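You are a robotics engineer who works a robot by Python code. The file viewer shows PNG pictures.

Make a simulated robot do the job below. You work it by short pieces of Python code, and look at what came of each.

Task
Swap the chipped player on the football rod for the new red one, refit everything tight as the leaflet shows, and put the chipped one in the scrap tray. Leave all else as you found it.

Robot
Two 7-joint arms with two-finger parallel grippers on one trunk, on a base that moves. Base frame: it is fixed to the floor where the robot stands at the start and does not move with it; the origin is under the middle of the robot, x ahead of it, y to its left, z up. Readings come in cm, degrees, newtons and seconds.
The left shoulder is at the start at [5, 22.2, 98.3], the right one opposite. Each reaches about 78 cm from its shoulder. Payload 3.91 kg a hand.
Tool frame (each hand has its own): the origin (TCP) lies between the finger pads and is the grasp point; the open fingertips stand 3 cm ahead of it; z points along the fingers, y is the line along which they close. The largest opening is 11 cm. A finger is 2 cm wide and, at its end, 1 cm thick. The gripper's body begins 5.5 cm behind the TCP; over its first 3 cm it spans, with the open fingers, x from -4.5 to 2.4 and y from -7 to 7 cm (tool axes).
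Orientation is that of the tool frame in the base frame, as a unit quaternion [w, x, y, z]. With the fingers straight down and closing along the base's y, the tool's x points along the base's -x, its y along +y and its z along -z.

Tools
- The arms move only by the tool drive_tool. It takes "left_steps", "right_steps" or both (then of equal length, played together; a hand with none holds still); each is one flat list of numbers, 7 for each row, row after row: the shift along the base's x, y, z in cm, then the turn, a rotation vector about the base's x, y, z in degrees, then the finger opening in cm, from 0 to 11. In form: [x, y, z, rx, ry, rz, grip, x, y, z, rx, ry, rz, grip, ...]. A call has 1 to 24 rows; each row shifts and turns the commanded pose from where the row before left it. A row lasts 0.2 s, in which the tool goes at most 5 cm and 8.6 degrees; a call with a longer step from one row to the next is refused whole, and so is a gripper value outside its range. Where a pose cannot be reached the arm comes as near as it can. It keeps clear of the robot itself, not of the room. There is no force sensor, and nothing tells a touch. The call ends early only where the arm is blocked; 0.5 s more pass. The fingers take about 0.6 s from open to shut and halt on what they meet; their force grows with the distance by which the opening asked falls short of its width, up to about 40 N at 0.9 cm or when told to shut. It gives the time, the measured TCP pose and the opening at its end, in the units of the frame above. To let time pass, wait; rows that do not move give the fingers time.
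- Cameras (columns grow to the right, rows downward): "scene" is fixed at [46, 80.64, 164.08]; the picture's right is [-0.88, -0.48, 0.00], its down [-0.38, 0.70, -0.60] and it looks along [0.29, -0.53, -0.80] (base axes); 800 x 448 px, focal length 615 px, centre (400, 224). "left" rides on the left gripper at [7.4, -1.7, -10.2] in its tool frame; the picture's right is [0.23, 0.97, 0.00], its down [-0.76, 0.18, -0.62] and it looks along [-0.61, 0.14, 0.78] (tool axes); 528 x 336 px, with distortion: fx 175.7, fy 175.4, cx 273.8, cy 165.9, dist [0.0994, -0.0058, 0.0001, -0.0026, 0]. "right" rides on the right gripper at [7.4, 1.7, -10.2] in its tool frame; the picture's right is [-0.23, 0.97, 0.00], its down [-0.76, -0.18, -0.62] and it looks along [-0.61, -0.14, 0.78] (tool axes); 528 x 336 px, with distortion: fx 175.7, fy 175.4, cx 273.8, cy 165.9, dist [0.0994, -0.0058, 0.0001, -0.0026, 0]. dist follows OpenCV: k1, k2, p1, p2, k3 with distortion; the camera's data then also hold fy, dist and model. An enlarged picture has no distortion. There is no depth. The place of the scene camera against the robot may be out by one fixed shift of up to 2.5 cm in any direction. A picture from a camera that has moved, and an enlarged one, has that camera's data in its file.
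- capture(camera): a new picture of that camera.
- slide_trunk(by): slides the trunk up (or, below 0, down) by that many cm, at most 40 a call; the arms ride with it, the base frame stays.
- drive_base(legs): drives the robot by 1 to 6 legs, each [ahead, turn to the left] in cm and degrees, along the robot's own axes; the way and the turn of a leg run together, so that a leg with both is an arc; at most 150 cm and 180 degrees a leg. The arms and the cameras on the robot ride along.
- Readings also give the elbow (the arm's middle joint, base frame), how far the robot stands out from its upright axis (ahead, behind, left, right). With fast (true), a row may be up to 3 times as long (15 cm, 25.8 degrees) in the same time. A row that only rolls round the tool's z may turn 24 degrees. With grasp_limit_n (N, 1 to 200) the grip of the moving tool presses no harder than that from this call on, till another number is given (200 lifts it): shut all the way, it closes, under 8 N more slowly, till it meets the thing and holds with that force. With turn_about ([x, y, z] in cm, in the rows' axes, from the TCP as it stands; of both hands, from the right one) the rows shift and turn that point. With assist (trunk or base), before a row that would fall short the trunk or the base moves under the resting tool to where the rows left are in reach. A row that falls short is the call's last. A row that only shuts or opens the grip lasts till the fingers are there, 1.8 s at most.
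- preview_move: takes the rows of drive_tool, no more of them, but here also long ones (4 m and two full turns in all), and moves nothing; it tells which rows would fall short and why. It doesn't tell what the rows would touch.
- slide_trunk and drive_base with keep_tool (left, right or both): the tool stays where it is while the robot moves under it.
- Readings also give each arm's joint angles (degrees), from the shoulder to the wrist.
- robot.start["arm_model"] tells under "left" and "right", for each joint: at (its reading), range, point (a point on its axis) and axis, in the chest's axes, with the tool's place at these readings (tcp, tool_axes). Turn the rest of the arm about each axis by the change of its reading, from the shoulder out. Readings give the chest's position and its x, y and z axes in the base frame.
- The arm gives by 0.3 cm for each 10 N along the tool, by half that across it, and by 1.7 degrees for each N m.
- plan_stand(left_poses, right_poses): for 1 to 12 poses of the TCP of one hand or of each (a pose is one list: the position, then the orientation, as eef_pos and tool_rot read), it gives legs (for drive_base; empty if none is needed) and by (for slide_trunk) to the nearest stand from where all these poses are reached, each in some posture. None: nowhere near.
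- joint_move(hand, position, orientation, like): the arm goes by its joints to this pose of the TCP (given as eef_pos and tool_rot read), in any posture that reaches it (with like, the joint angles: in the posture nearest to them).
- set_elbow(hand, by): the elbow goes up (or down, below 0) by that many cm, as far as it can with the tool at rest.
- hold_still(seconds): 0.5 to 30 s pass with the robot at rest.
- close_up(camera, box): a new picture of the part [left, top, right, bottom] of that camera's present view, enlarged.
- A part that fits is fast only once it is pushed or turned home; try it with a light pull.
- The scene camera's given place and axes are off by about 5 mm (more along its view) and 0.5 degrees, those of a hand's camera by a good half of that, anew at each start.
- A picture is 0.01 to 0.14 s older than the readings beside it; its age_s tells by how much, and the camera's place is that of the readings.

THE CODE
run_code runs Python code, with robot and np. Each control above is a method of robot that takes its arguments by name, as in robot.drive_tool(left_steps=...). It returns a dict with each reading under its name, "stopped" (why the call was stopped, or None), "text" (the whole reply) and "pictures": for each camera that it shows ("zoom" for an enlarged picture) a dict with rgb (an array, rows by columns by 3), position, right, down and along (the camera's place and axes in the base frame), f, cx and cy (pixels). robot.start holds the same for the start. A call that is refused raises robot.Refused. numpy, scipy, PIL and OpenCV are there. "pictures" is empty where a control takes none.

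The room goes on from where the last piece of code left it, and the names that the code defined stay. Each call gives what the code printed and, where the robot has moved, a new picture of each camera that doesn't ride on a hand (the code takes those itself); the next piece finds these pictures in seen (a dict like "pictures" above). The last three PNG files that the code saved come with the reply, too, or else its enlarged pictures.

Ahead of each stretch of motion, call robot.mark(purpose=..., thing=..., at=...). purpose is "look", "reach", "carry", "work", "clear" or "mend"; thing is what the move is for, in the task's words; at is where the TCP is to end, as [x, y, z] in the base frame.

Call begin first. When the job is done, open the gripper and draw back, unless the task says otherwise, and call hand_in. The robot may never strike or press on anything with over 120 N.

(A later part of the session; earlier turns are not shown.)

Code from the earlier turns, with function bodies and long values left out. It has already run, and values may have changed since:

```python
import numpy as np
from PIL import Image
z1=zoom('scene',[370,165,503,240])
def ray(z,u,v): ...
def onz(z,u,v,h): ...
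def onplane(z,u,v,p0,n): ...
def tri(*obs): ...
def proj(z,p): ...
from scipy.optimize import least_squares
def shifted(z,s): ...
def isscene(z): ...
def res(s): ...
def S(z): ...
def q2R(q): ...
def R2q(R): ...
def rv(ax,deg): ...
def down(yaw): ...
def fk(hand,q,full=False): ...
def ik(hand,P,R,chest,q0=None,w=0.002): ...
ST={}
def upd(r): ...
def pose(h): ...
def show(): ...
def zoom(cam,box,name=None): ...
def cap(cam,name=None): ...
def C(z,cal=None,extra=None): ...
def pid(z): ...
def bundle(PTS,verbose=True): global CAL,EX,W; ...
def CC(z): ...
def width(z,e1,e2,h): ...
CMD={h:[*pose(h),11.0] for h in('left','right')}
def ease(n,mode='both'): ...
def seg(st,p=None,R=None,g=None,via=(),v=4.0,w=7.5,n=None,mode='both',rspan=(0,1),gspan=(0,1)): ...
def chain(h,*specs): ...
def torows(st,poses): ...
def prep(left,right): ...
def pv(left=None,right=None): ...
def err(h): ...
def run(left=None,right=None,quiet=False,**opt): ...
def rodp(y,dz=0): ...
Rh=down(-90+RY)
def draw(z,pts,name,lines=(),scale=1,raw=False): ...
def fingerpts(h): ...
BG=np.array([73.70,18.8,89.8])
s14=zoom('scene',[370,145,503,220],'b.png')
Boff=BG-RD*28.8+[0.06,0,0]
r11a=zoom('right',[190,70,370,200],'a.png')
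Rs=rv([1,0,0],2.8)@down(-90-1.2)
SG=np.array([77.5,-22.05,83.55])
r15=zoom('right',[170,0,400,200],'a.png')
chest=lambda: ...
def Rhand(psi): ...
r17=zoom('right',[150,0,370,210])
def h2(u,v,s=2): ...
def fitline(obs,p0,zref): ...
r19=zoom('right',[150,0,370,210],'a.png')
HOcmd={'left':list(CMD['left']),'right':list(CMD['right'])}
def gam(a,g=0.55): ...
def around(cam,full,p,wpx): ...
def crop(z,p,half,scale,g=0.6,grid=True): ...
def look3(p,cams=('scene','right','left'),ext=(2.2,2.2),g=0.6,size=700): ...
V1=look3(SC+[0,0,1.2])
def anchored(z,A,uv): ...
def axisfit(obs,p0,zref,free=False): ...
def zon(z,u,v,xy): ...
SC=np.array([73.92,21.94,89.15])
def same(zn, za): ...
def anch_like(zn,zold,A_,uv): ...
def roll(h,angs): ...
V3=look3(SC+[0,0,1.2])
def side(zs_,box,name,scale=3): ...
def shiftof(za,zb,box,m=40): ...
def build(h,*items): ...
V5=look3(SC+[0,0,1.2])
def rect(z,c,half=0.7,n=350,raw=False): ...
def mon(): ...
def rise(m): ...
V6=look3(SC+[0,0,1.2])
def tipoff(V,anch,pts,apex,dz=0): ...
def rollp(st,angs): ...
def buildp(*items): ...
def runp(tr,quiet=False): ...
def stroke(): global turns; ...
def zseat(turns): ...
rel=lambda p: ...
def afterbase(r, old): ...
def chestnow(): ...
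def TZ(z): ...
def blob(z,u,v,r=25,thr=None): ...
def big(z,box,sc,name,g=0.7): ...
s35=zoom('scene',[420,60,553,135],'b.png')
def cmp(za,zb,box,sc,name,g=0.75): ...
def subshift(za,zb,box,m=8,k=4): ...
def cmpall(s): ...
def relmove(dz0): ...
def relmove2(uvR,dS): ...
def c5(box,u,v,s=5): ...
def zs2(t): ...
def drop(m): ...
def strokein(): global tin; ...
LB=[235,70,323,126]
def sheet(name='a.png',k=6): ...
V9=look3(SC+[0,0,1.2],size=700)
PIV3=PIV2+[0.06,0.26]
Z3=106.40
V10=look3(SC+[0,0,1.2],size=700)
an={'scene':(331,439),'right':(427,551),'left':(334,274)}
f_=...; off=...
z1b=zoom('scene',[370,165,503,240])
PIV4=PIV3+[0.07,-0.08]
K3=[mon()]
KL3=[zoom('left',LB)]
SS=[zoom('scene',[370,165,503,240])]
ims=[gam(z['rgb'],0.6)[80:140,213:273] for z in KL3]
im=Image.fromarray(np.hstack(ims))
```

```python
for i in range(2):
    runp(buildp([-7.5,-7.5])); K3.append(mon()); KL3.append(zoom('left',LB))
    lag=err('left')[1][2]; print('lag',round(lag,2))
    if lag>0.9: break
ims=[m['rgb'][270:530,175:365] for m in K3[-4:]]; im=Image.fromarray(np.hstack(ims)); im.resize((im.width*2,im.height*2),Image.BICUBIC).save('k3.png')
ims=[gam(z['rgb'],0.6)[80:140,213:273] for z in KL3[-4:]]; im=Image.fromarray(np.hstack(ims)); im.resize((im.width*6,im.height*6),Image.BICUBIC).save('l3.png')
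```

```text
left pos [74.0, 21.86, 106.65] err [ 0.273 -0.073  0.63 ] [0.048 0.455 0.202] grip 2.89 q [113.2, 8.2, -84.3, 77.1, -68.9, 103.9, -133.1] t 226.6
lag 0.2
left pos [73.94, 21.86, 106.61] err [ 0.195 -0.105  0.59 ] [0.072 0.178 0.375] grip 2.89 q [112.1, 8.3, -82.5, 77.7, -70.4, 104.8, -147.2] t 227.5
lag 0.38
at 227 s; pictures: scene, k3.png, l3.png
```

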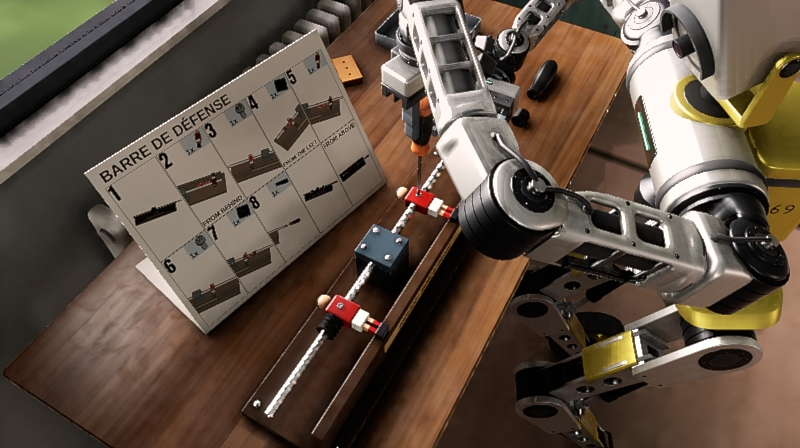

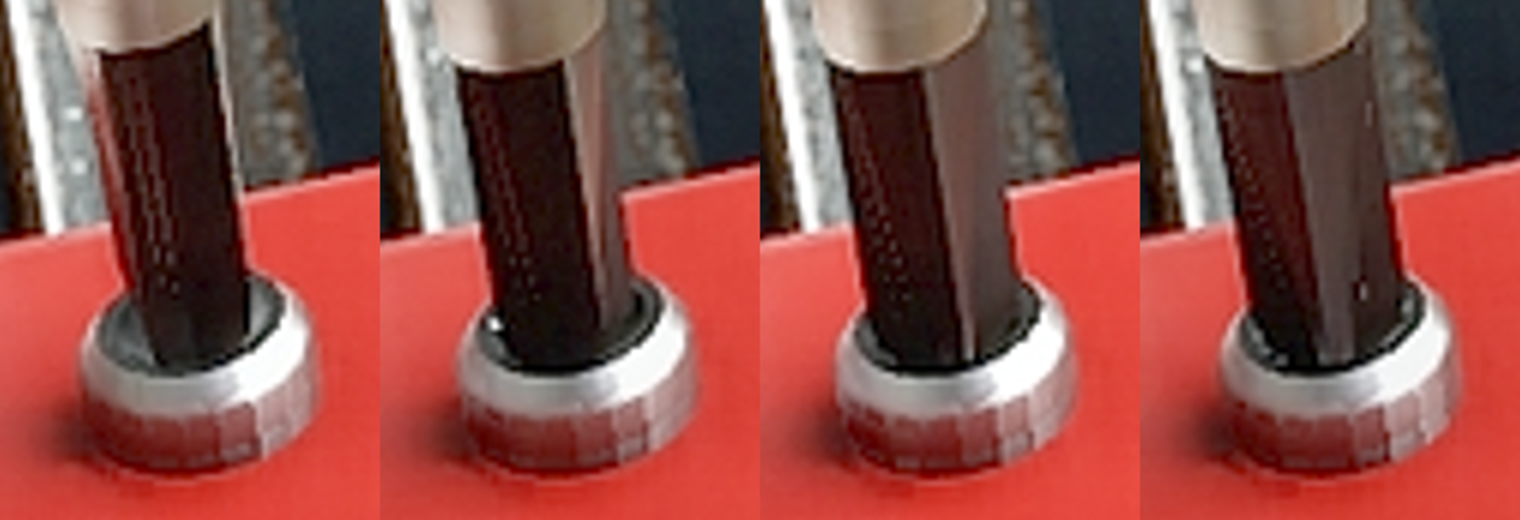

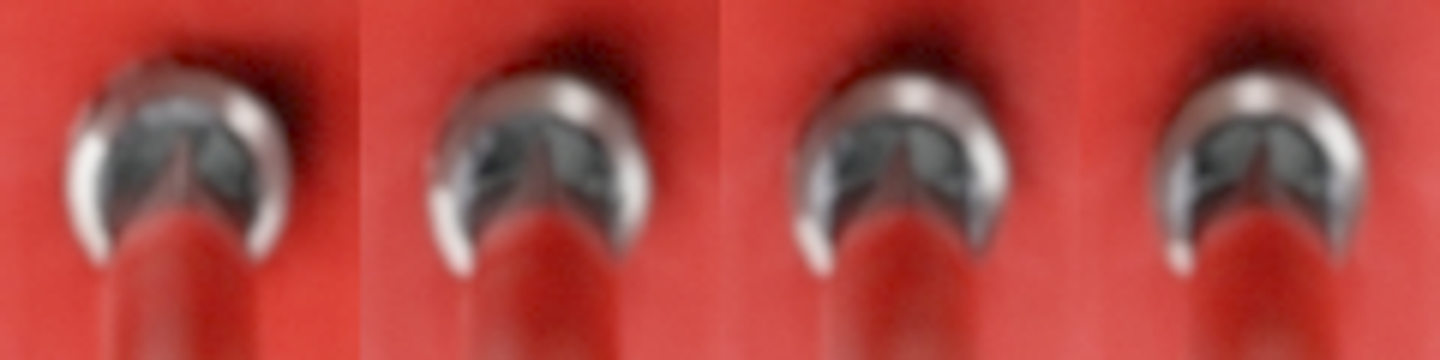

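```python
robot.mark(purpose='carry',thing='screwdriver (hand back to right hand)',at=[72,8,108.7])
c0=CMD['left'][0].copy()
LG2=HOcmd['left'][0]+[0.09,0.02,-0.25]; RG2=HOcmd['right'][0]+[0,0.15,-0.27]
lt=chain('left',dict(p=c0+[0,0,1.6],n=2,mode='in'),dict(p=LG2,R=HOcmd['left'][1],via=[c0+[0,-1,3.5],[72,13,108.7]],v=2.3,mode='out'))
rt=chain('right',dict(p=RG2,R=HOcmd['right'][1],g=5.5,via=[[71.8,6.5,97]],v=2.4,gspan=(0.5,1)))
print(len(lt),len(rt)); pv(left=lt,right=rt)
```

```text
10 6
10 rows; every row is in reach
at 227 s; pictures: scene
```

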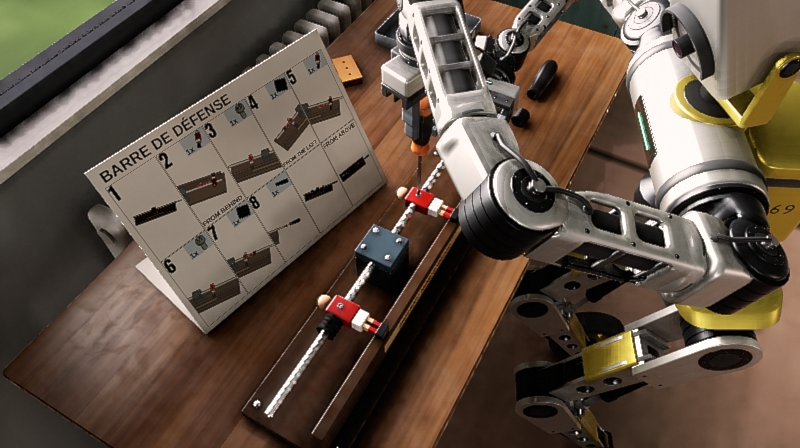

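```python
robot.mark(purpose='work',thing='screw (tighten)',at=[*PIV4,Z3-0.38])
for i in range(2):
    runp(buildp([-6,-6])); K3.append(mon()); KL3.append(zoom('left',LB))
    lag=err('left')[1][2]; print('lag',round(lag,2))
    if lag>0.9: break
ims=[m['rgb'][270:530,175:365] for m in K3[-4:]]; im=Image.fromarray(np.hstack(ims)); im.resize((im.width*2,im.height*2),Image.BICUBIC).save('k4.png')
ims=[gam(z['rgb'],0.6)[80:140,213:273] for z in KL3[-4:]]; im=Image.fromarray(np.hstack(ims)); im.resize((im.width*6,im.height*6),Image.BICUBIC).save('l4.png')
z1c=zoom('scene',[370,165,503,240]); print('screw',subshift(z1,z1c,(274,180,312,198)),'player',subshift(z1,z1c,(205,195,250,250)))
```

```text
left pos [73.83, 21.8, 106.54] err [ 0.065 -0.186  0.519] [-0.133  0.193  0.459] grip 2.89 q [111.9, 8.3, -82.4, 77.3, -70.4, 104.9, -159.4] t 228.2
lag 0.46
left pos [73.86, 21.83, 106.54] err [ 0.071 -0.173  0.519] [-0.035  0.39   0.488] grip 2.89 q [111.0, 8.2, -81.1, 77.2, -71.5, 105.9, -171.3] t 229.1
lag 0.49
screw (0.0, 0.5, 0.91) player (-2.25, 2.75, 0.99)
at 229 s; pictures: scene, k4.png, l4.png
```

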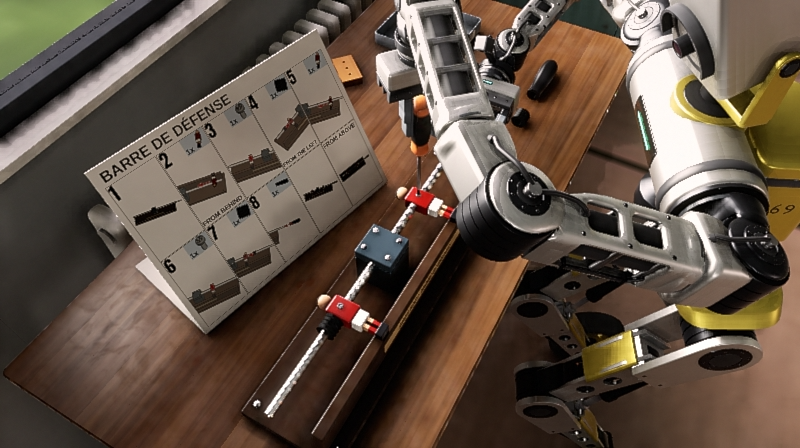

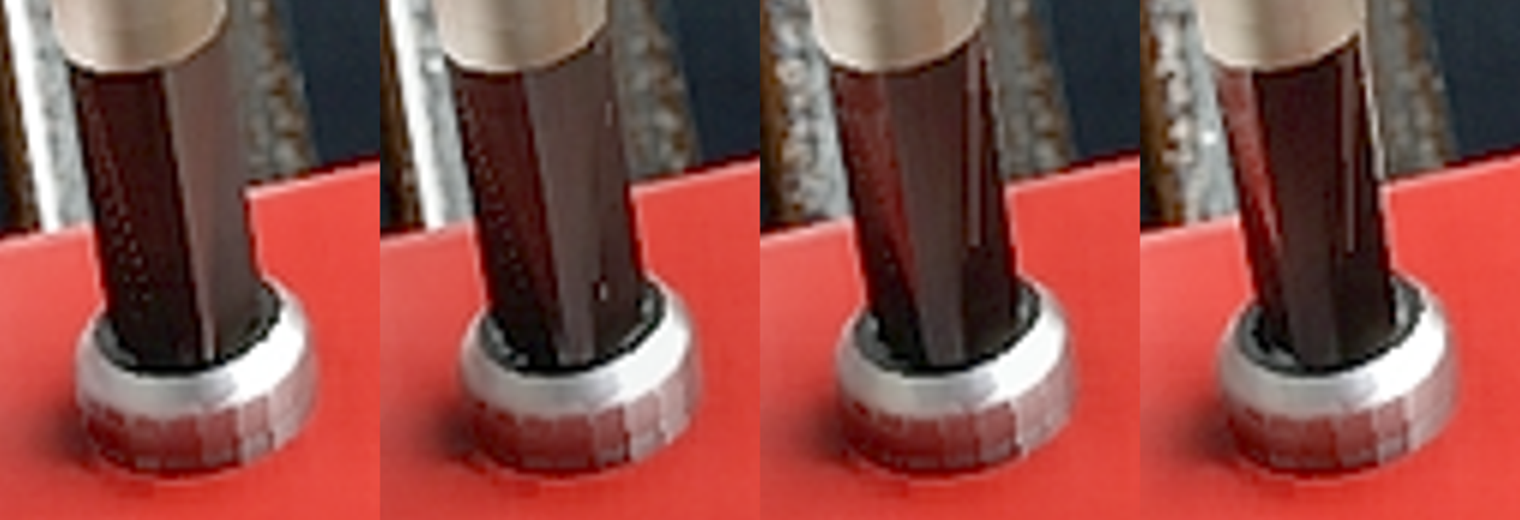

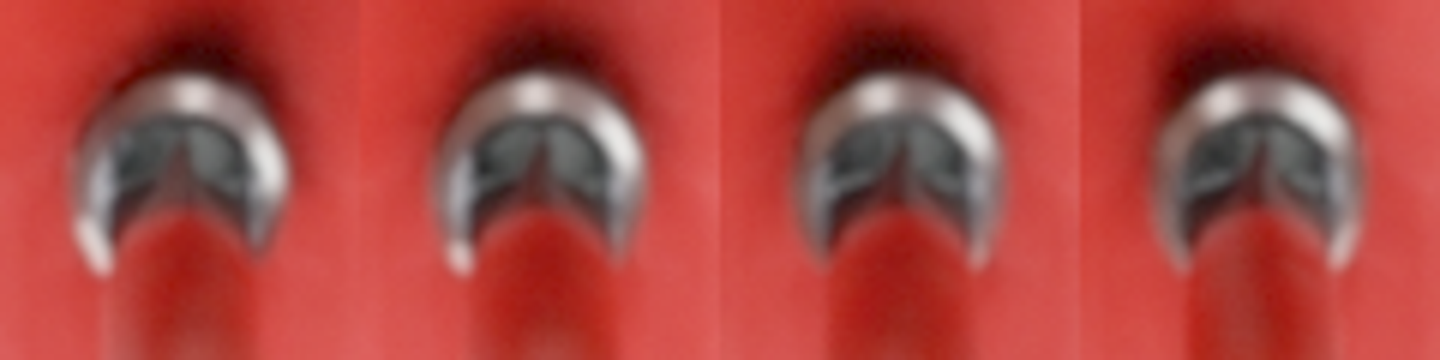

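```python
robot.mark(purpose='clear',thing='screwdriver (out of the screw)',at=(CMD['left'][0]+[0,0,2]).tolist())
c0=CMD['left'][0].copy()
run(left=chain('left',dict(p=c0+[0,0,2.2],n=3,mode='lin')))
z1d=zoom('scene',[370,165,503,240]); cmp(z1,z1d,(200,120,360,260),5,'n.png')
print('screw',subshift(z1,z1d,(272,158,312,196),k=8),'player',subshift(z1,z1d,(205,195,250,250),k=8),'head',subshift(z1,z1d,(155,130,210,210)),'foot',subshift(z1,z1d,(475,250,555,350)),'rail/clamp',subshift(z1,z1d,(10,350,70,420)))
V11=look3(SC+[0,0,1.2],cams=('right','left'))
```

```text
left pos [73.96, 21.9, 108.54] err [ 0.171 -0.103  0.319] [-0.182  0.323 -0.129] grip 2.89 q [112.8, 7.3, -80.0, 74.6, -70.7, 107.9, -172.7] t 230.3
screw (0.25, 0.25, 0.91) player (-2.375, 3.0, 0.99) head (-2.75, 2.5, 0.99) foot (-2.25, 1.5, 0.86) rail/clamp (0.0, 0.0, 0.99)
at 230 s; pictures: scene, n.png, a.png, b.png
```

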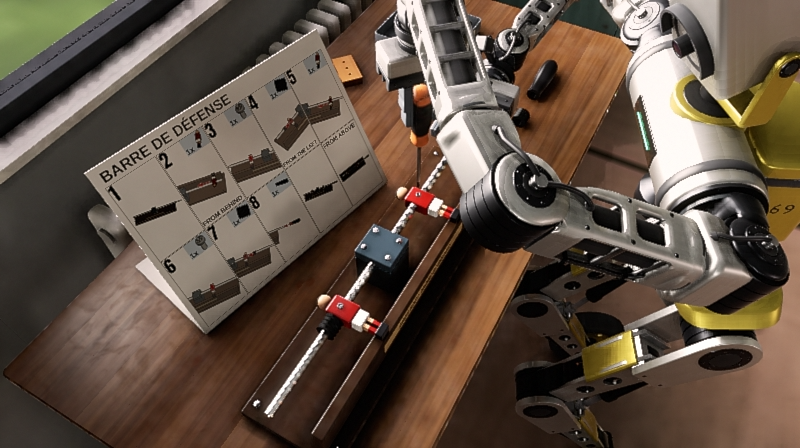

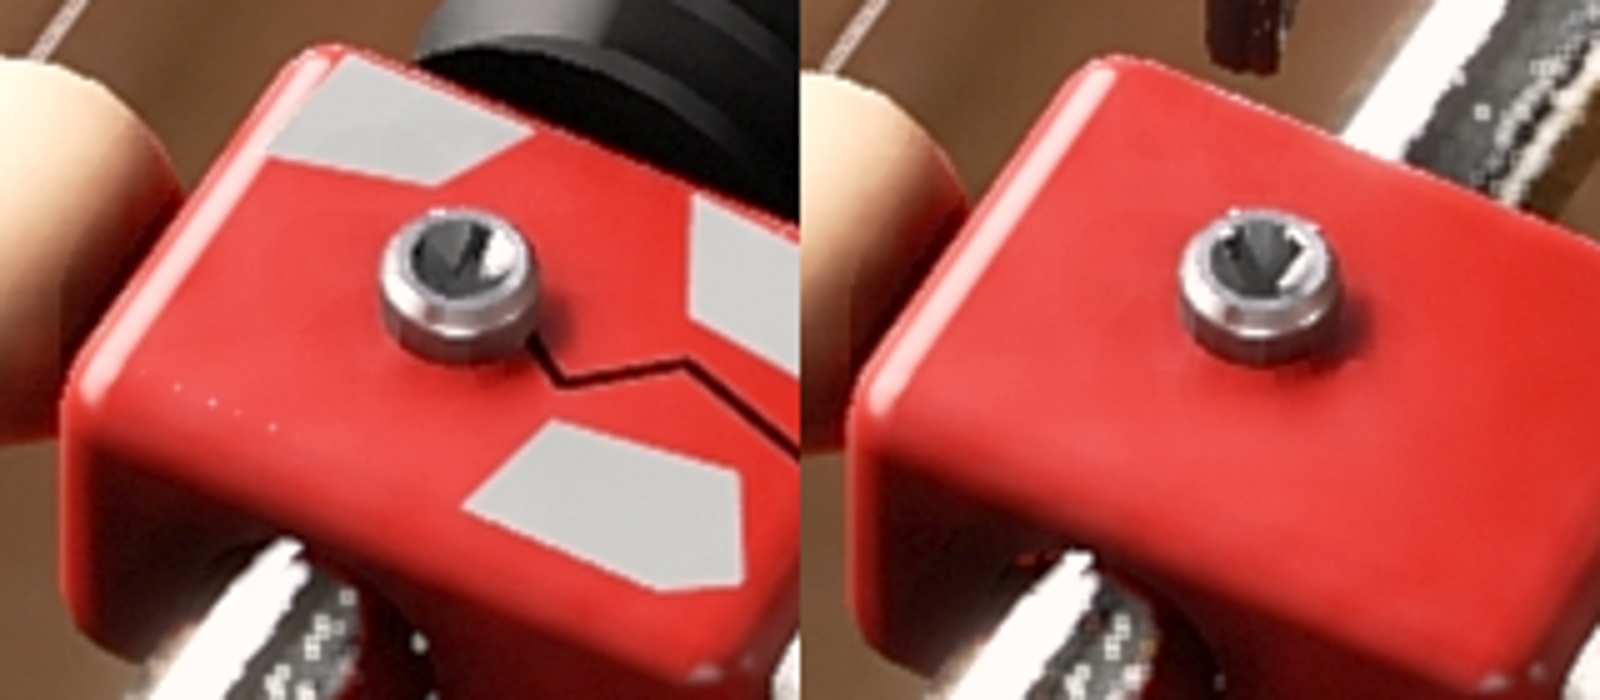

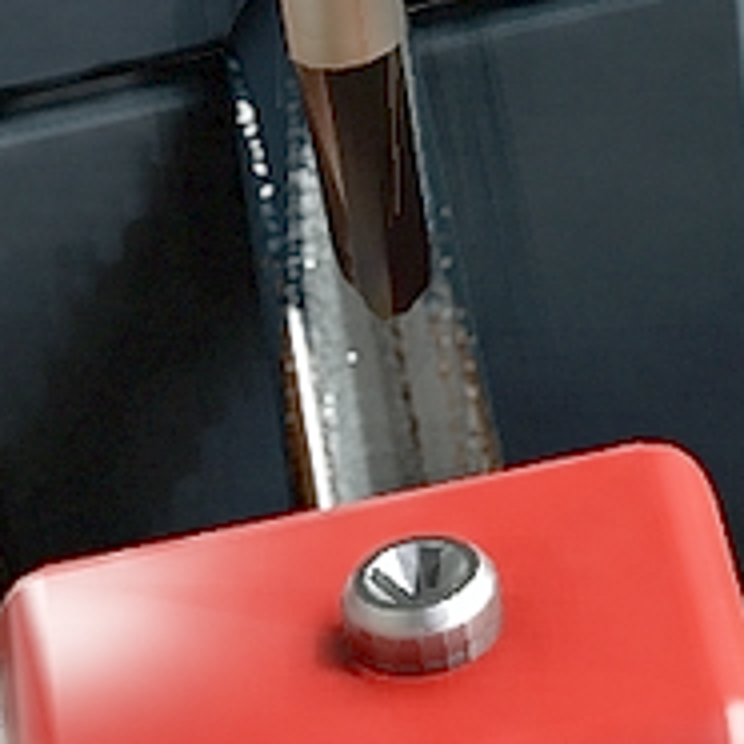

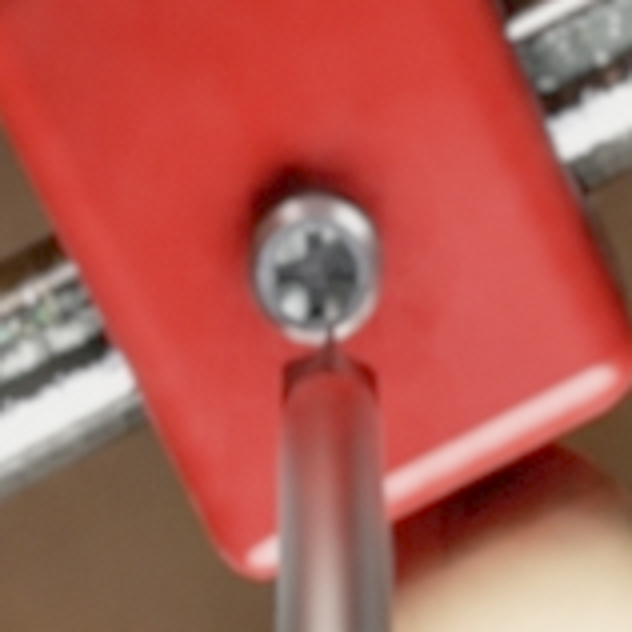

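```python
from scipy import ndimage as ndi
def patch(z,c=(292,178),half=26,k=8):
    # resample around the screw in z1's pixel frame
    u=np.arange(-half*k,half*k)/k+c[0]; v=np.arange(-half*k,half*k)/k+c[1]; U,Vv=np.meshgrid(u,v)
    X=(U-z1['cx'])/z1['f']*z['f']+z['cx']; Y=(Vv-z1['cy'])/z1['f']*z['f']+z['cy']
    return np.stack([ndi.map_coordinates(z['rgb'][...,i].astype(float),[Y,X],order=3) for i in range(3)],-1)
def feat(p,ungam=False):
    if ungam: p=255*(np.clip(p,0,255)/255)**(1/0.6)
    return p[...,1]
yy,xx=np.mgrid[-208:208,-208:208]/8.
ring=((xx/16.3)**2+((yy+0.5)/15.0)**2<1)&((xx/11.5)**2+((yy+3.8)/9.3)**2>1)
def reg(a_,b_):
    def f(x): return (x[2]*ndi.shift(b_,(-x[1]*8,-x[0]*8),order=1)+x[3]-a_)[ring]
    return least_squares(f,[0.01,0.01,1,0],diff_step=None,x_scale=[1,1,.1,10],loss='soft_l1',f_scale=10).x[:2]
ref=feat(patch(z1))
now=[zoom('scene',b_) for b_ in([370,165,503,240],[355,145,488,220],[360,150,493,225],[350,160,483,235])]
for nm,z,ug in [('orig s14',s14,0),('orig V1',V1['scene'],1),('0.25 out',V3['scene'],1),('0.75 out',V5['scene'],1),('2.25 out',V6['scene'],1),('5.10 in',V9['scene'],1),('5.16 in',V10['scene'],1),('5.16 in',z1b,0),('now',z1d,0)]+[('now',z,0) for z in now]:
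    print(nm,reg(ref,feat(patch(z),ug)))
```

```text
orig s14 [-0.106 -0.047]
orig V1 [-0.067 -0.192]
0.25 out [-0.069 -0.137]
0.75 out [-0.146 -1.045]
2.25 out [ 0.055 -3.856]
5.10 in [-0.017 -0.064]
5.16 in [-0.054 -0.051]
5.16 in [0.05  0.155]
now [-0.015  0.2  ]
now [-0.014  0.198]
now [-0.079  0.2  ]
now [-0.011  0.192]
now [0.071 0.214]
at 230 s; pictures: 479_zoom.png, 480_zoom.png, 481_zoom.png
```

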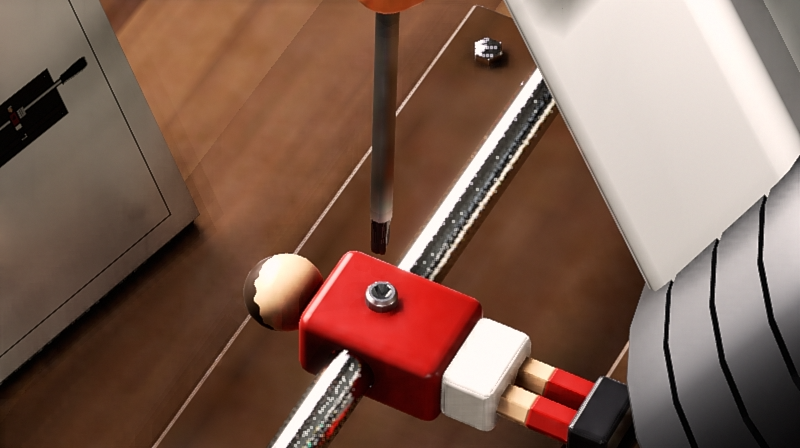

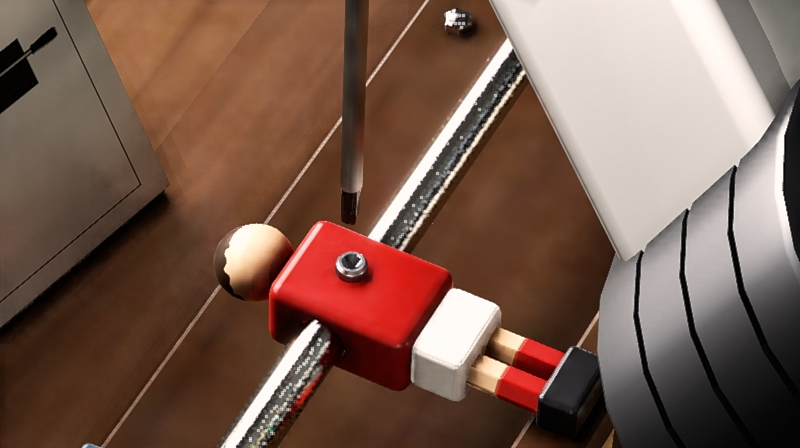

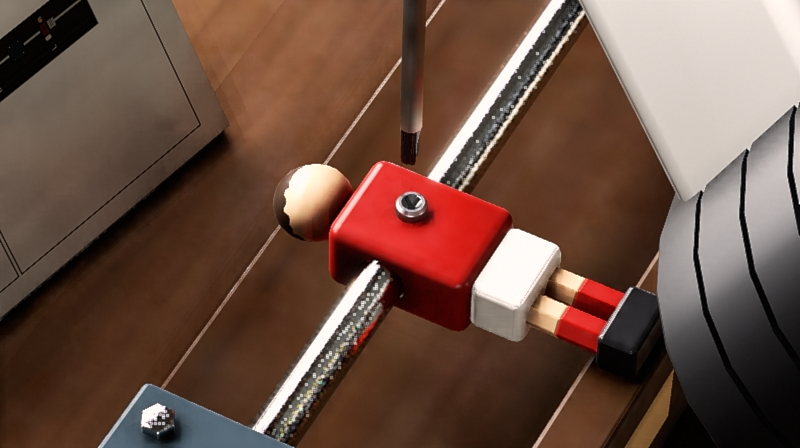

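```python
robot.mark(purpose='carry',thing='screwdriver (hand back to right hand)',at=LG2.tolist())
c0=CMD['left'][0].copy()
lt=chain('left',dict(p=LG2,R=HOcmd['left'][1],via=[c0+[0,-4,1],[72,13,108.7]],v=2.0))
rt=chain('right',dict(p=RG2,R=HOcmd['right'][1],g=5.5,via=[[71.8,6.5,97]],v=2.6,gspan=(0.5,1)))
print(len(lt),len(rt))
run(left=lt,right=rt,grasp_limit_n=200)
r57=zoom('right',[150,0,370,210]); s57=zoom('scene',[380,25,570,131],'o.png')
cmp(r19,r57,(120,0,420,335),2,'p.png')
```

```text
9 5
left pos [72.19, 7.85, 108.75] err [ 0.23 -0.07  0.25] [ 0.158 -0.     0.115] grip 2.89 q [121.3, -11.6, -84.1, 66.8, -61.4, 101.0, -122.1] t 232.6
right pos [72.22, 5.94, 102.86] err [ 0.22 -0.21  0.13] [-0.229 -0.115  0.115] grip 5.5 q [29.5, 95.1, -40.5, 140.4, 23.8, 20.1, -121.1] t 232.6
at 233 s; pictures: scene, o.png, p.png
```

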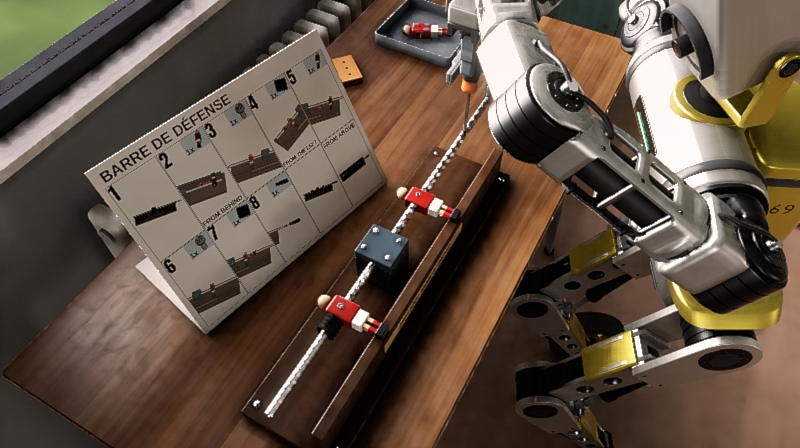

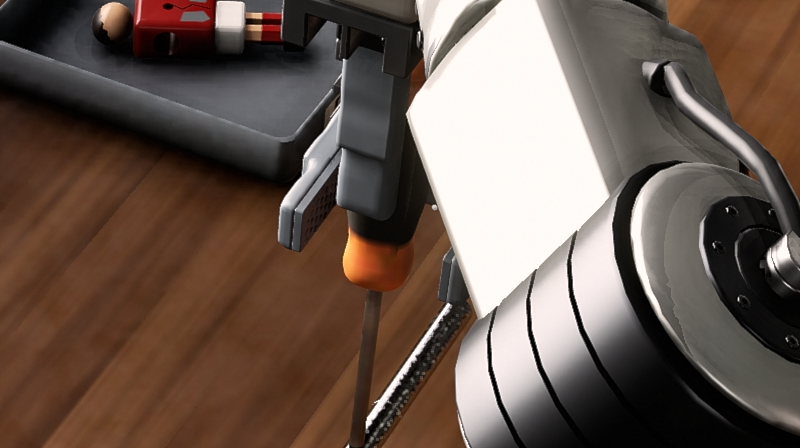

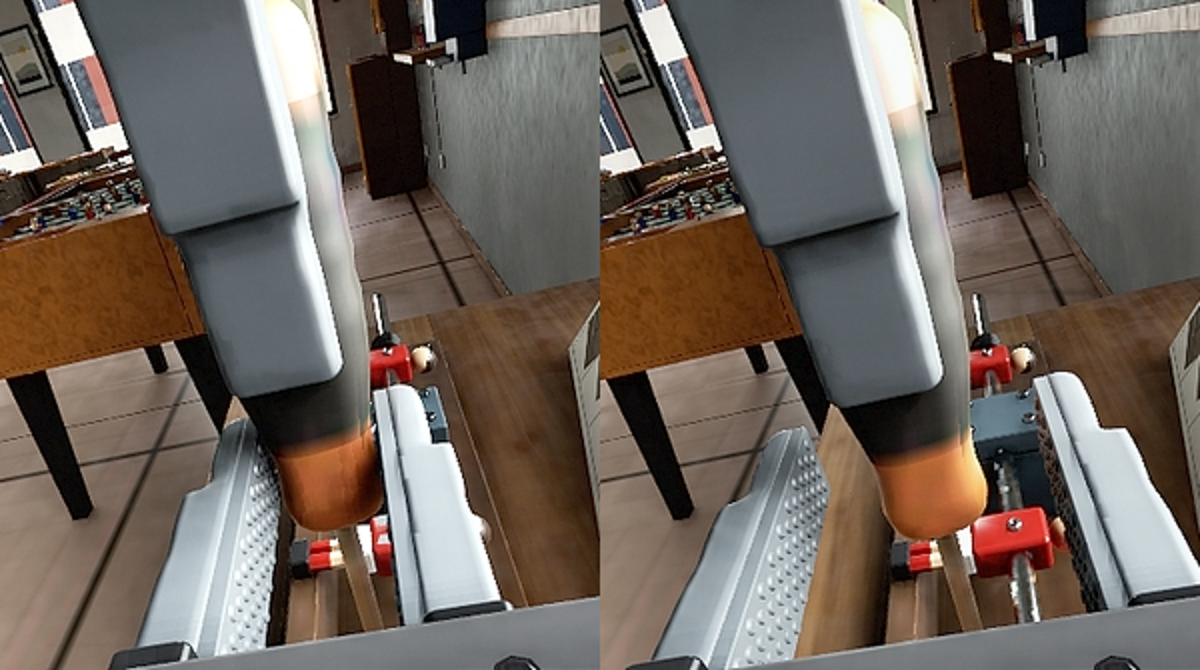

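```python
robot.mark(purpose='reach',thing='screwdriver (right hand takes it)',at=RG2.tolist())
run(right=chain('right',dict(p=RG2+[0,-0.05,-0.08],g=3.4,n=2,mode='lin'),dict(g=0,n=1)))
robot.mark(purpose='clear',thing='screwdriver (left hand lets go)',at=[50,36,112])
CMD['left'][2]=2.6
run(left=chain('left',dict(g=6.5,n=2,mode='lin')))
r58=zoom('right',[150,0,370,210]); cmp(r17,r58,(120,0,420,335),2,'p.png')
SG2=SG+[0,0.2,-0.2]
c0=CMD['left'][0].copy()
lt=chain('left',dict(p=[50,35,110],R=down(20),g=11,via=[c0+[-4,0,8],[58,20,117]],v=3.8,rspan=(0.25,1),gspan=(0.3,1)))
rt=chain('right',dict(n=3),dict(p=SG2+[0,0,0.8],R=Rs,via=[[75,-10,104],SG2+[0,0,15]],v=3.3,rspan=(0.0,0.85)),dict(p=SG2,n=2,mode='lin'))
for i in range(0,len(rt),2):
    p=rt[i]; print(lt[min(i,len(lt)-1)][0],p[0],'tip',p[0]+p[1]@[-11.8,0,2],'butt',p[0]+p[1]@[9,0,2])
pv(left=lt,right=rt)
```

```text
right pos [72.29, 5.76, 102.7] err [ 0.29 -0.34  0.05] [-0.057 -0.057  0.286] grip 2.63 q [29.5, 95.3, -40.8, 140.3, 24.1, 20.5, -121.5] t 234.1
left pos [72.06, 7.81, 108.64] err [ 0.1  -0.11  0.14] [ 0.158  0.    -0.   ] grip 6.47 q [121.2, -11.7, -84.1, 66.7, -61.4, 101.1, -122.3] t 235.1
[ 71.297   8.015 109.674] [ 72.     6.1  102.65] tip [72.    8.1  90.85] butt [ 72.     8.1  111.65]
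[ 67.005  10.896 113.654] [ 72.     6.1  102.65] tip [72.    8.1  90.85] butt [ 72.     8.1  111.65]
[ 62.088  16.321 114.893] [ 72.577   3.025 102.824] tip [72.559  3.311 90.859] butt [ 72.595   6.295 111.444]
[ 57.675  22.302 114.321] [ 73.596  -2.325 102.673] tip [73.543 -5.012 91.011] butt [ 73.648   2.98  110.213]
[ 53.74   28.421 112.663] [ 74.621  -7.6   101.796] tip [ 74.527 -13.094  91.164] butt [ 74.708  -0.593 107.787]
[ 50.596  33.895 110.505] [ 75.616 -12.62   99.949] tip [ 75.476 -20.576  91.01 ] butt [ 75.736  -4.346 104.016]
[ 50.  35. 110.] [ 76.498 -16.995  96.857] tip [ 76.314 -26.918  90.168] butt [76.65  -7.972 98.746]
[ 50.  35. 110.] [ 77.141 -20.126  92.477] tip [ 76.913 -31.396  88.457] butt [ 77.319 -10.917  92.072]
[ 50.  35. 110.] [ 77.457 -21.643  87.274] tip [ 77.209 -33.329  84.701] butt [ 77.645 -12.558  85.716]
[ 50.  35. 110.] [ 77.5  -21.85  84.15] tip [ 77.253 -33.536  81.576] butt [ 77.688 -12.765  82.592]
[ 50.  35. 110.] [ 77.5  -21.85  83.35] tip [ 77.253 -33.536  80.776] butt [ 77.688 -12.765  81.792]
21 rows; every row is in reach
at 235 s; pictures: scene, p.png
```

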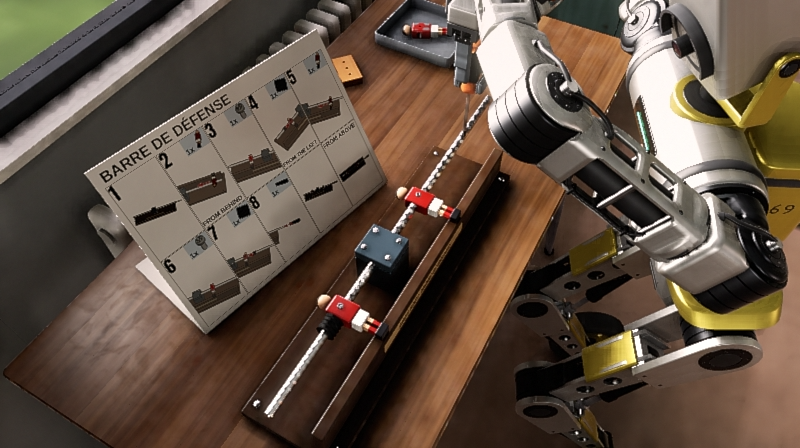

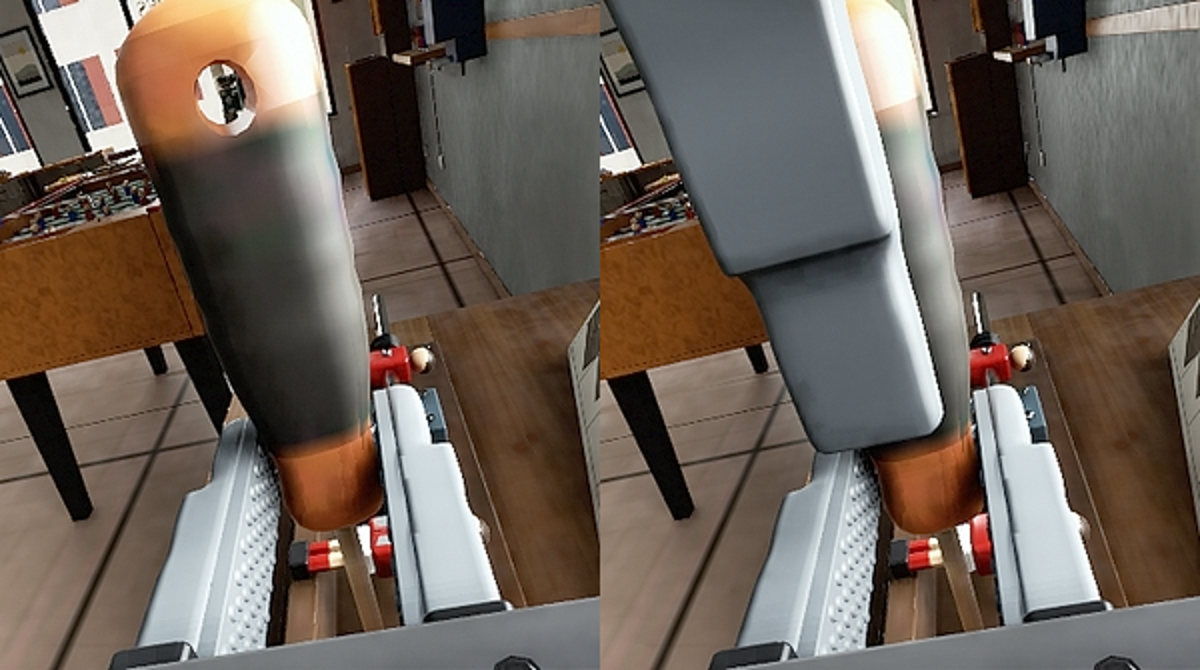

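```python
lt=chain('left',dict(p=c0+[-3.2,0,5],n=2,mode='in'),dict(p=[50,35,110],R=down(20),g=11,via=[c0+[-7,1,9],[56,24,115]],v=3.8,mode='out',rspan=(0.1,1),gspan=(0.2,1)))
robot.mark(purpose='carry',thing='screwdriver (back to its place)',at=SG2.tolist())
run(left=lt,right=rt); show()
r59=zoom('right',[170,0,400,200]); cmp(r15,r59,(100,0,400,335),2,'p.png'); s59=zoom('scene',[450,35,583,110],'o.png')
```

```text
left pos [50.32, 34.88, 110.28] err [ 0.32 -0.12  0.28] [ 0.073  0.246 -0.416] grip 10.75 q [128.4, 56.4, -80.0, 123.3, -46.5, 110.7, -108.1] t 239.6
right pos [77.74, -22.32, 83.46] err [ 0.24 -0.47  0.11] [0.12  0.292 0.073] grip 2.63 q [-1.5, 127.0, -35.4, 124.1, -66.6, 40.9, -53.2] t 239.6
left [50.32, 34.88, 110.28] [-0.002, -0.17, 0.985, 0.001] grip 10.75 q [128.4, 56.4, -80.0, 123.3, -46.5, 110.7, -108.1] elb [32.81, 54.81, 118.04]
right [77.74, -22.32, 83.46] [-0.02, 0.714, 0.7, 0.016] grip 2.63 q [-1.5, 127.0, -35.4, 124.1, -66.6, 40.9, -53.2] elb [61.06, -34.2, 123.19]
t 239.6 base [34.85, 5.21, 25.0] chest [34.95, 5.25, 106.38]
at 240 s; pictures: scene, p.png, o.png
```

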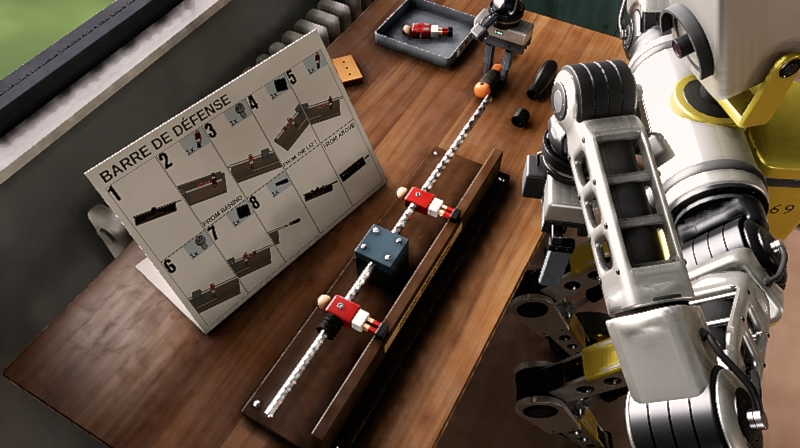

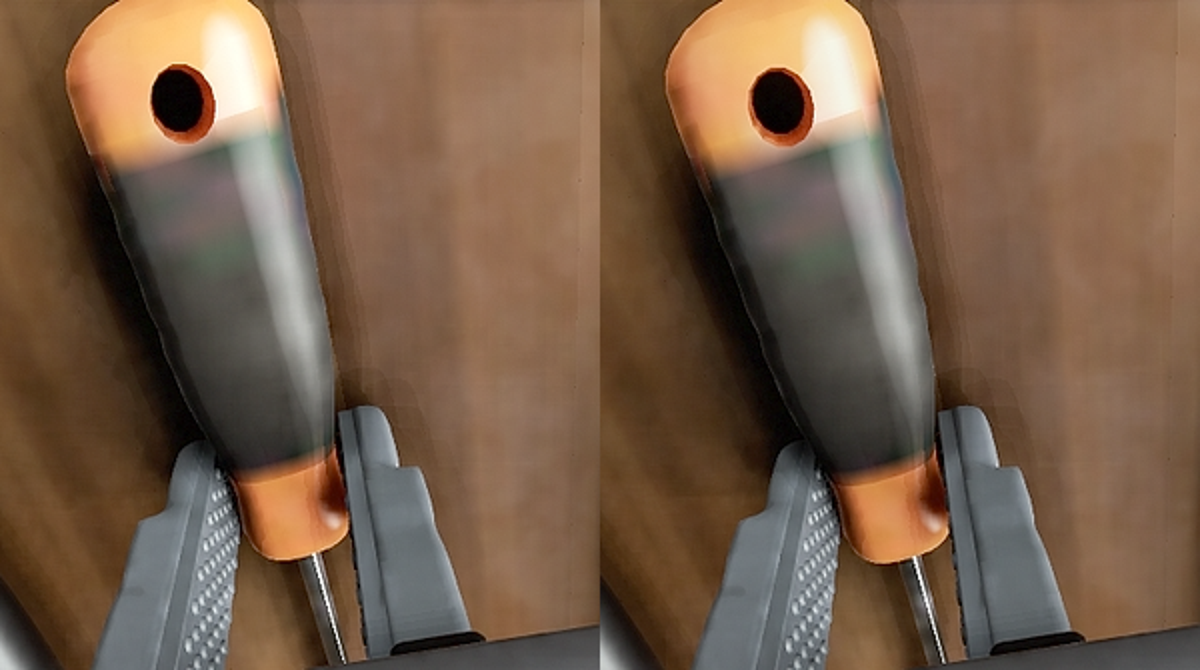

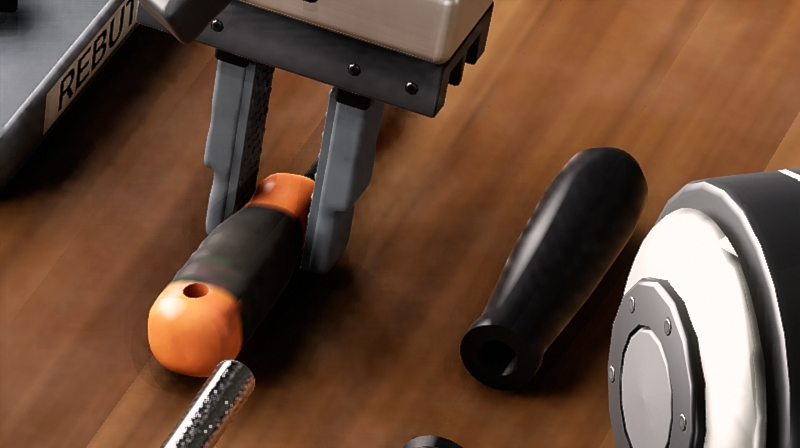

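```python
robot.mark(purpose='clear',thing='screwdriver (laid back)',at=(SG2+[0,0,5]).tolist())
CMD['right'][2]=2.4
run(right=chain('right',dict(p=SG2+[0,0,-0.05],g=3.3,n=2,mode='lin'),dict(g=5.0,n=1)))
s60=zoom('scene',[450,60,583,135]); 
print('bumper face',onz(CC(s35),592,366,81.5))
BP2=np.array([67.7,-11.2,83.42])
rt=chain('right',dict(p=BP2+[0,0,3.5],R=Rh,via=[SG2+[0,0,8],[70,-14,91]],v=3.2,rspan=(0.2,1)))
sv=CMD['right']; CMD['right']=rt[-1]
t2=chain('right',dict(p=BP2,v=2),dict(p=Boff+[0,0.15,-0.25],via=[[67.7,-11.5,88],[71,-12,90]],v=3),dict(p=BG,v=4)); CMD['right']=sv
pv(right=rt+t2)
```

```text
right pos [77.81, -22.14, 83.37] err [ 0.31 -0.29  0.07] [0.12  0.292 0.073] grip 5.02 q [-1.7, 126.9, -35.3, 124.1, -66.8, 40.7, -53.0] t 240.8
bumper face [ 67.788 -10.148  81.5  ]
24 rows; right hand would fall short: row 6, 7, 8 (row 6: joint 4 at its end (1 is at the shoulder); short by 1.0 cm and 0.0 degrees; another posture of the arm reaches the last pose; with assist the robot looks for a place from which the rows are in reach)
at 241 s; pictures: scene, 496_zoom.png
```

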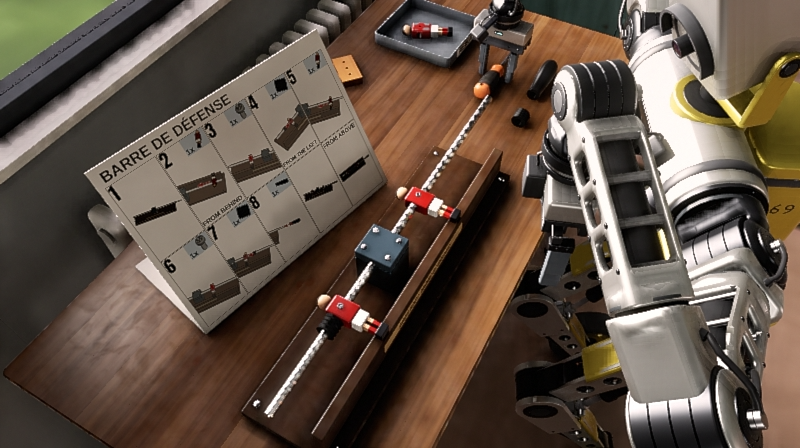

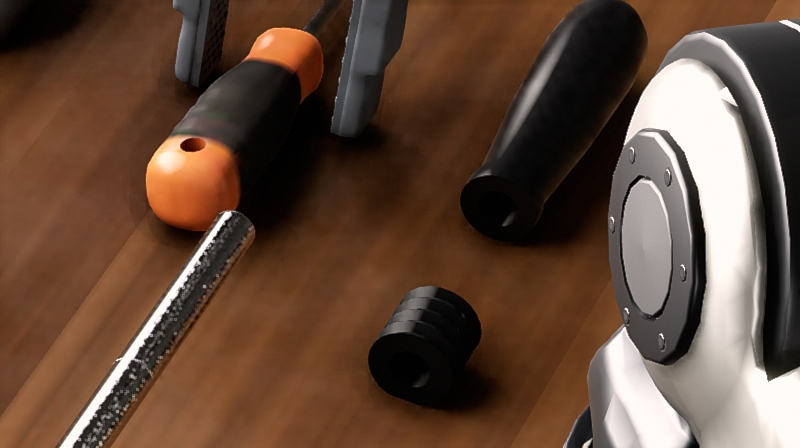

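```python
robot.mark(purpose='reach',thing='rubber bumper',at=BP2.tolist())
z0=ST['chest position'][2]
r=upd(robot.slide_trunk(by=9,keep_tool='left')); show()
CMD['right'][0]=CMD['right'][0]+[0,0,9]
print(err('right'),err('left'))
rt=chain('right',dict(p=BP2+[0,0,3.2],R=Rh,via=[[70,-14,91]],v=3.2))
sv=CMD['right']; CMD['right']=rt[-1]
t2=chain('right',dict(p=BP2,v=2),dict(p=Boff+[0,0.15,-0.25],via=[[67.7,-11.5,88],[71,-12,90]],v=3),dict(p=BG,v=4)); CMD['right']=sv
pv(right=rt+t2)
```

```text
left [50.22, 34.98, 110.21] [-0.002, -0.171, 0.985, 0.001] grip 10.75 q [119.6, 62.2, -86.3, 136.4, -58.2, 100.1, -107.7] elb [31.7, 56.18, 123.04]
right [77.82, -22.14, 92.3] [-0.02, 0.714, 0.7, 0.016] grip 5.02 q [-1.9, 126.8, -35.3, 124.1, -67.0, 40.7, -52.9] elb [61.42, -34.15, 132.31]
t 242.9 base [34.85, 5.21, 25.0] chest [35.07, 5.29, 115.31]
(array([ 0.32, -0.29,  0.  ]), array([0.12 , 0.292, 0.073])) (array([ 0.22, -0.02,  0.21]), array([ 0.073,  0.246, -0.303]))
23 rows; right hand would fall short: row 6 (row 6: joint 4 at its end (1 is at the shoulder); short by 0.8 cm and 0.0 degrees; another posture of the arm reaches the last pose; with assist the robot looks for a place from which the rows are in reach)
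at 243 s; pictures: scene
```

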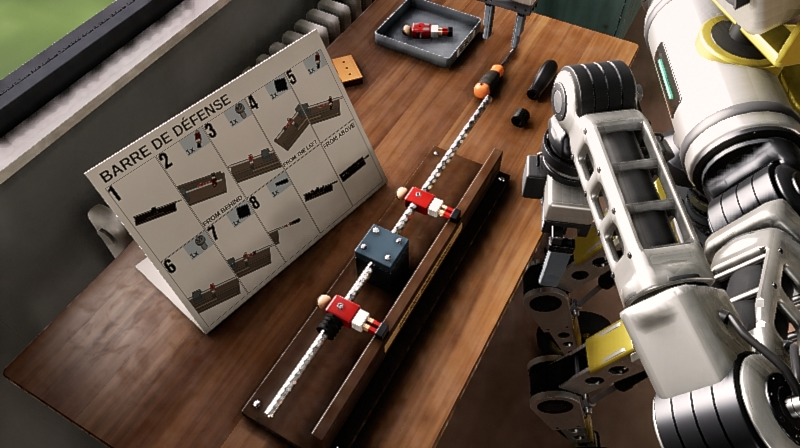

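```python
for q4 in(130,136,140,144):
    q=list(ST['right_joint angles']); q[3]=q4; P_,R_,pts=fk('right',q,True); print(q4,np.linalg.norm(pts[5]-pts[1]))
for p in rt+t2[:6]:
    q,e=ik('right',p[0]+[0.2,-0.3,0],p[1],chestnow(),ST['right_joint angles']); print(p[0],np.round(q),round(e,2))
```

```text
130 28.379870484697705
136 25.65376522085099
140 23.797110100772493
144 21.911753968079385
[ 76.756 -21.07   92.161] [ -3. 128. -35. 127. -69.  39. -49.] 0.0
[ 75.151 -19.38   91.783] [ -6. 130. -32. 131. -73.  36. -42.] 0.0
[ 73.147 -17.251  91.119] [ -9. 130. -29. 136. -81.  35. -30.] 0.0
[ 71.211 -15.166  90.178] [-10. 123. -24. 141. -93.  42. -17.] 0.0
[ 69.409 -13.179  88.844] [ -14.  113.  -18.  144. -103.   53.   -7.] 0.0
[ 68.177 -11.769  87.413] [   4.   91.  -30.  144. -111.   74.   -8.] 0.47
[ 67.7  -11.2   86.62] [   7.   87.  -34.  144. -114.   77.   -7.] 0.52
[ 67.7  -11.2   85.02] [   4.   86.  -36.  144. -118.   76.   -6.] 0.0
[ 67.7  -11.2   83.42] [   4.   84.  -38.  142. -122.   75.   -6.] 0.0
[ 67.769 -11.279  84.534] [   4.   85.  -36.  143. -119.   75.   -6.] 0.0
[ 68.548 -11.454  86.976] [   5.   89.  -31.  144. -113.   76.   -7.] 0.0
[ 70.283 -11.357  88.851] [ -28.  123.   -6.  142. -101.   45.   -1.] 0.0
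[ 72.556 -10.506  89.607] [-30. 135.  -5. 138. -90.  34.  -6.] 0.0
at 243 s; pictures: none, as the robot has not moved
```

```python
rt=chain('right',dict(p=BP2+[0.15,0,2.0],R=rv([0,1,0],4)@Rh,via=[[71,-14,90.5],[67.9,-11.5,88.5]],v=3.0,rspan=(0,0.6)))
r=pv(right=rt)
if 'every row' in r['text']:
    run(right=rt)
    r61=zoom('right',[190,70,370,200],'a.png'); s61=zoom('scene',[450,60,583,135],'b.png')
```

```text
8 rows; every row is in reach
right pos [67.93, -11.51, 85.58] err [ 0.08 -0.31  0.16] [-0.384  0.295 -0.035] grip 5.02 q [-40.5, 128.1, -2.8, 141.2, -105.4, 37.4, 6.0] t 245.0
at 245 s; pictures: scene, a.png, b.png
```

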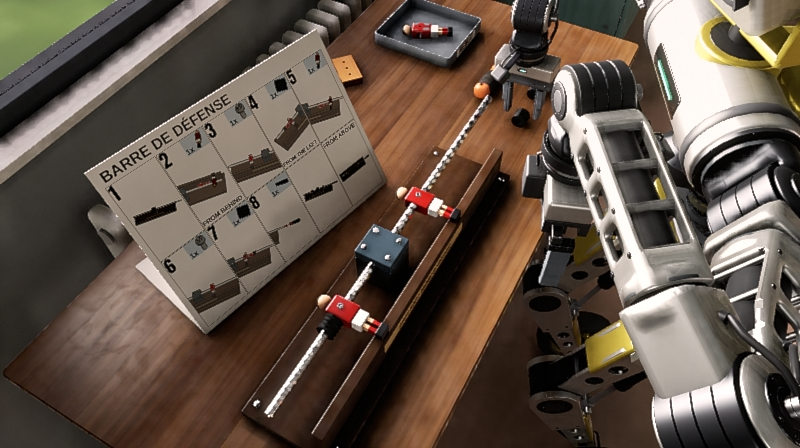

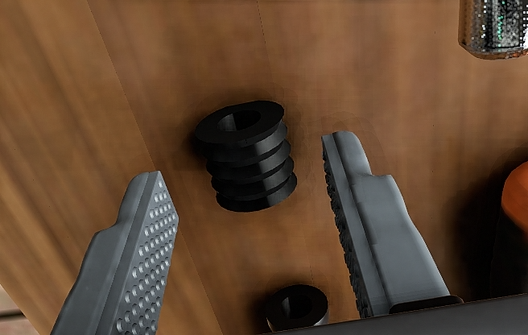

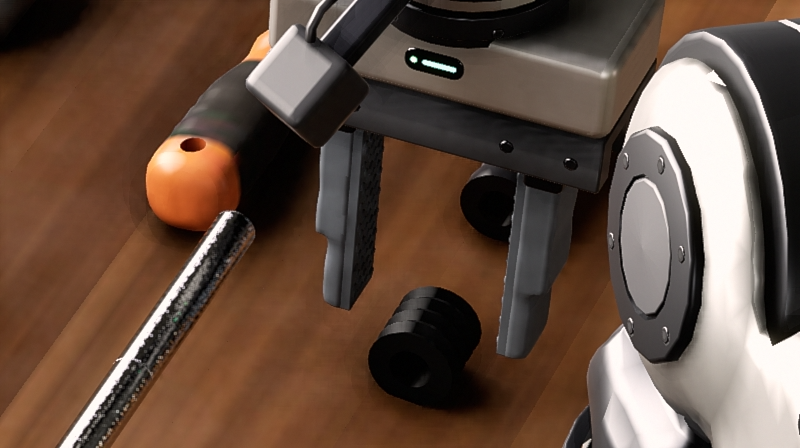

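```python
BP2=np.array([67.68,-11.2,83.38])
rt=chain('right',dict(p=BP2,R=Rh,g=4.0,n=3),dict(g=0,n=1))
r=pv(right=rt)
if 'every row' in r['text']:
    run(right=rt)
    r62=zoom('right',[190,70,370,200]); cmp(r11a,r62,(140,100,350,280),3,'a.png',0.5)
    print(subshift(r11a,r62,(190,125,290,250)))
```

```text
4 rows; every row is in reach
right pos [67.95, -11.61, 83.62] err [ 0.27 -0.41  0.24] [ 0.002  0.324 -0.21 ] grip 2.69 q [-47.6, 123.3, 0.3, 141.8, -121.0, 41.7, 16.5] t 246.6
(-0.25, -0.25, 0.85)
at 247 s; pictures: scene, a.png
```

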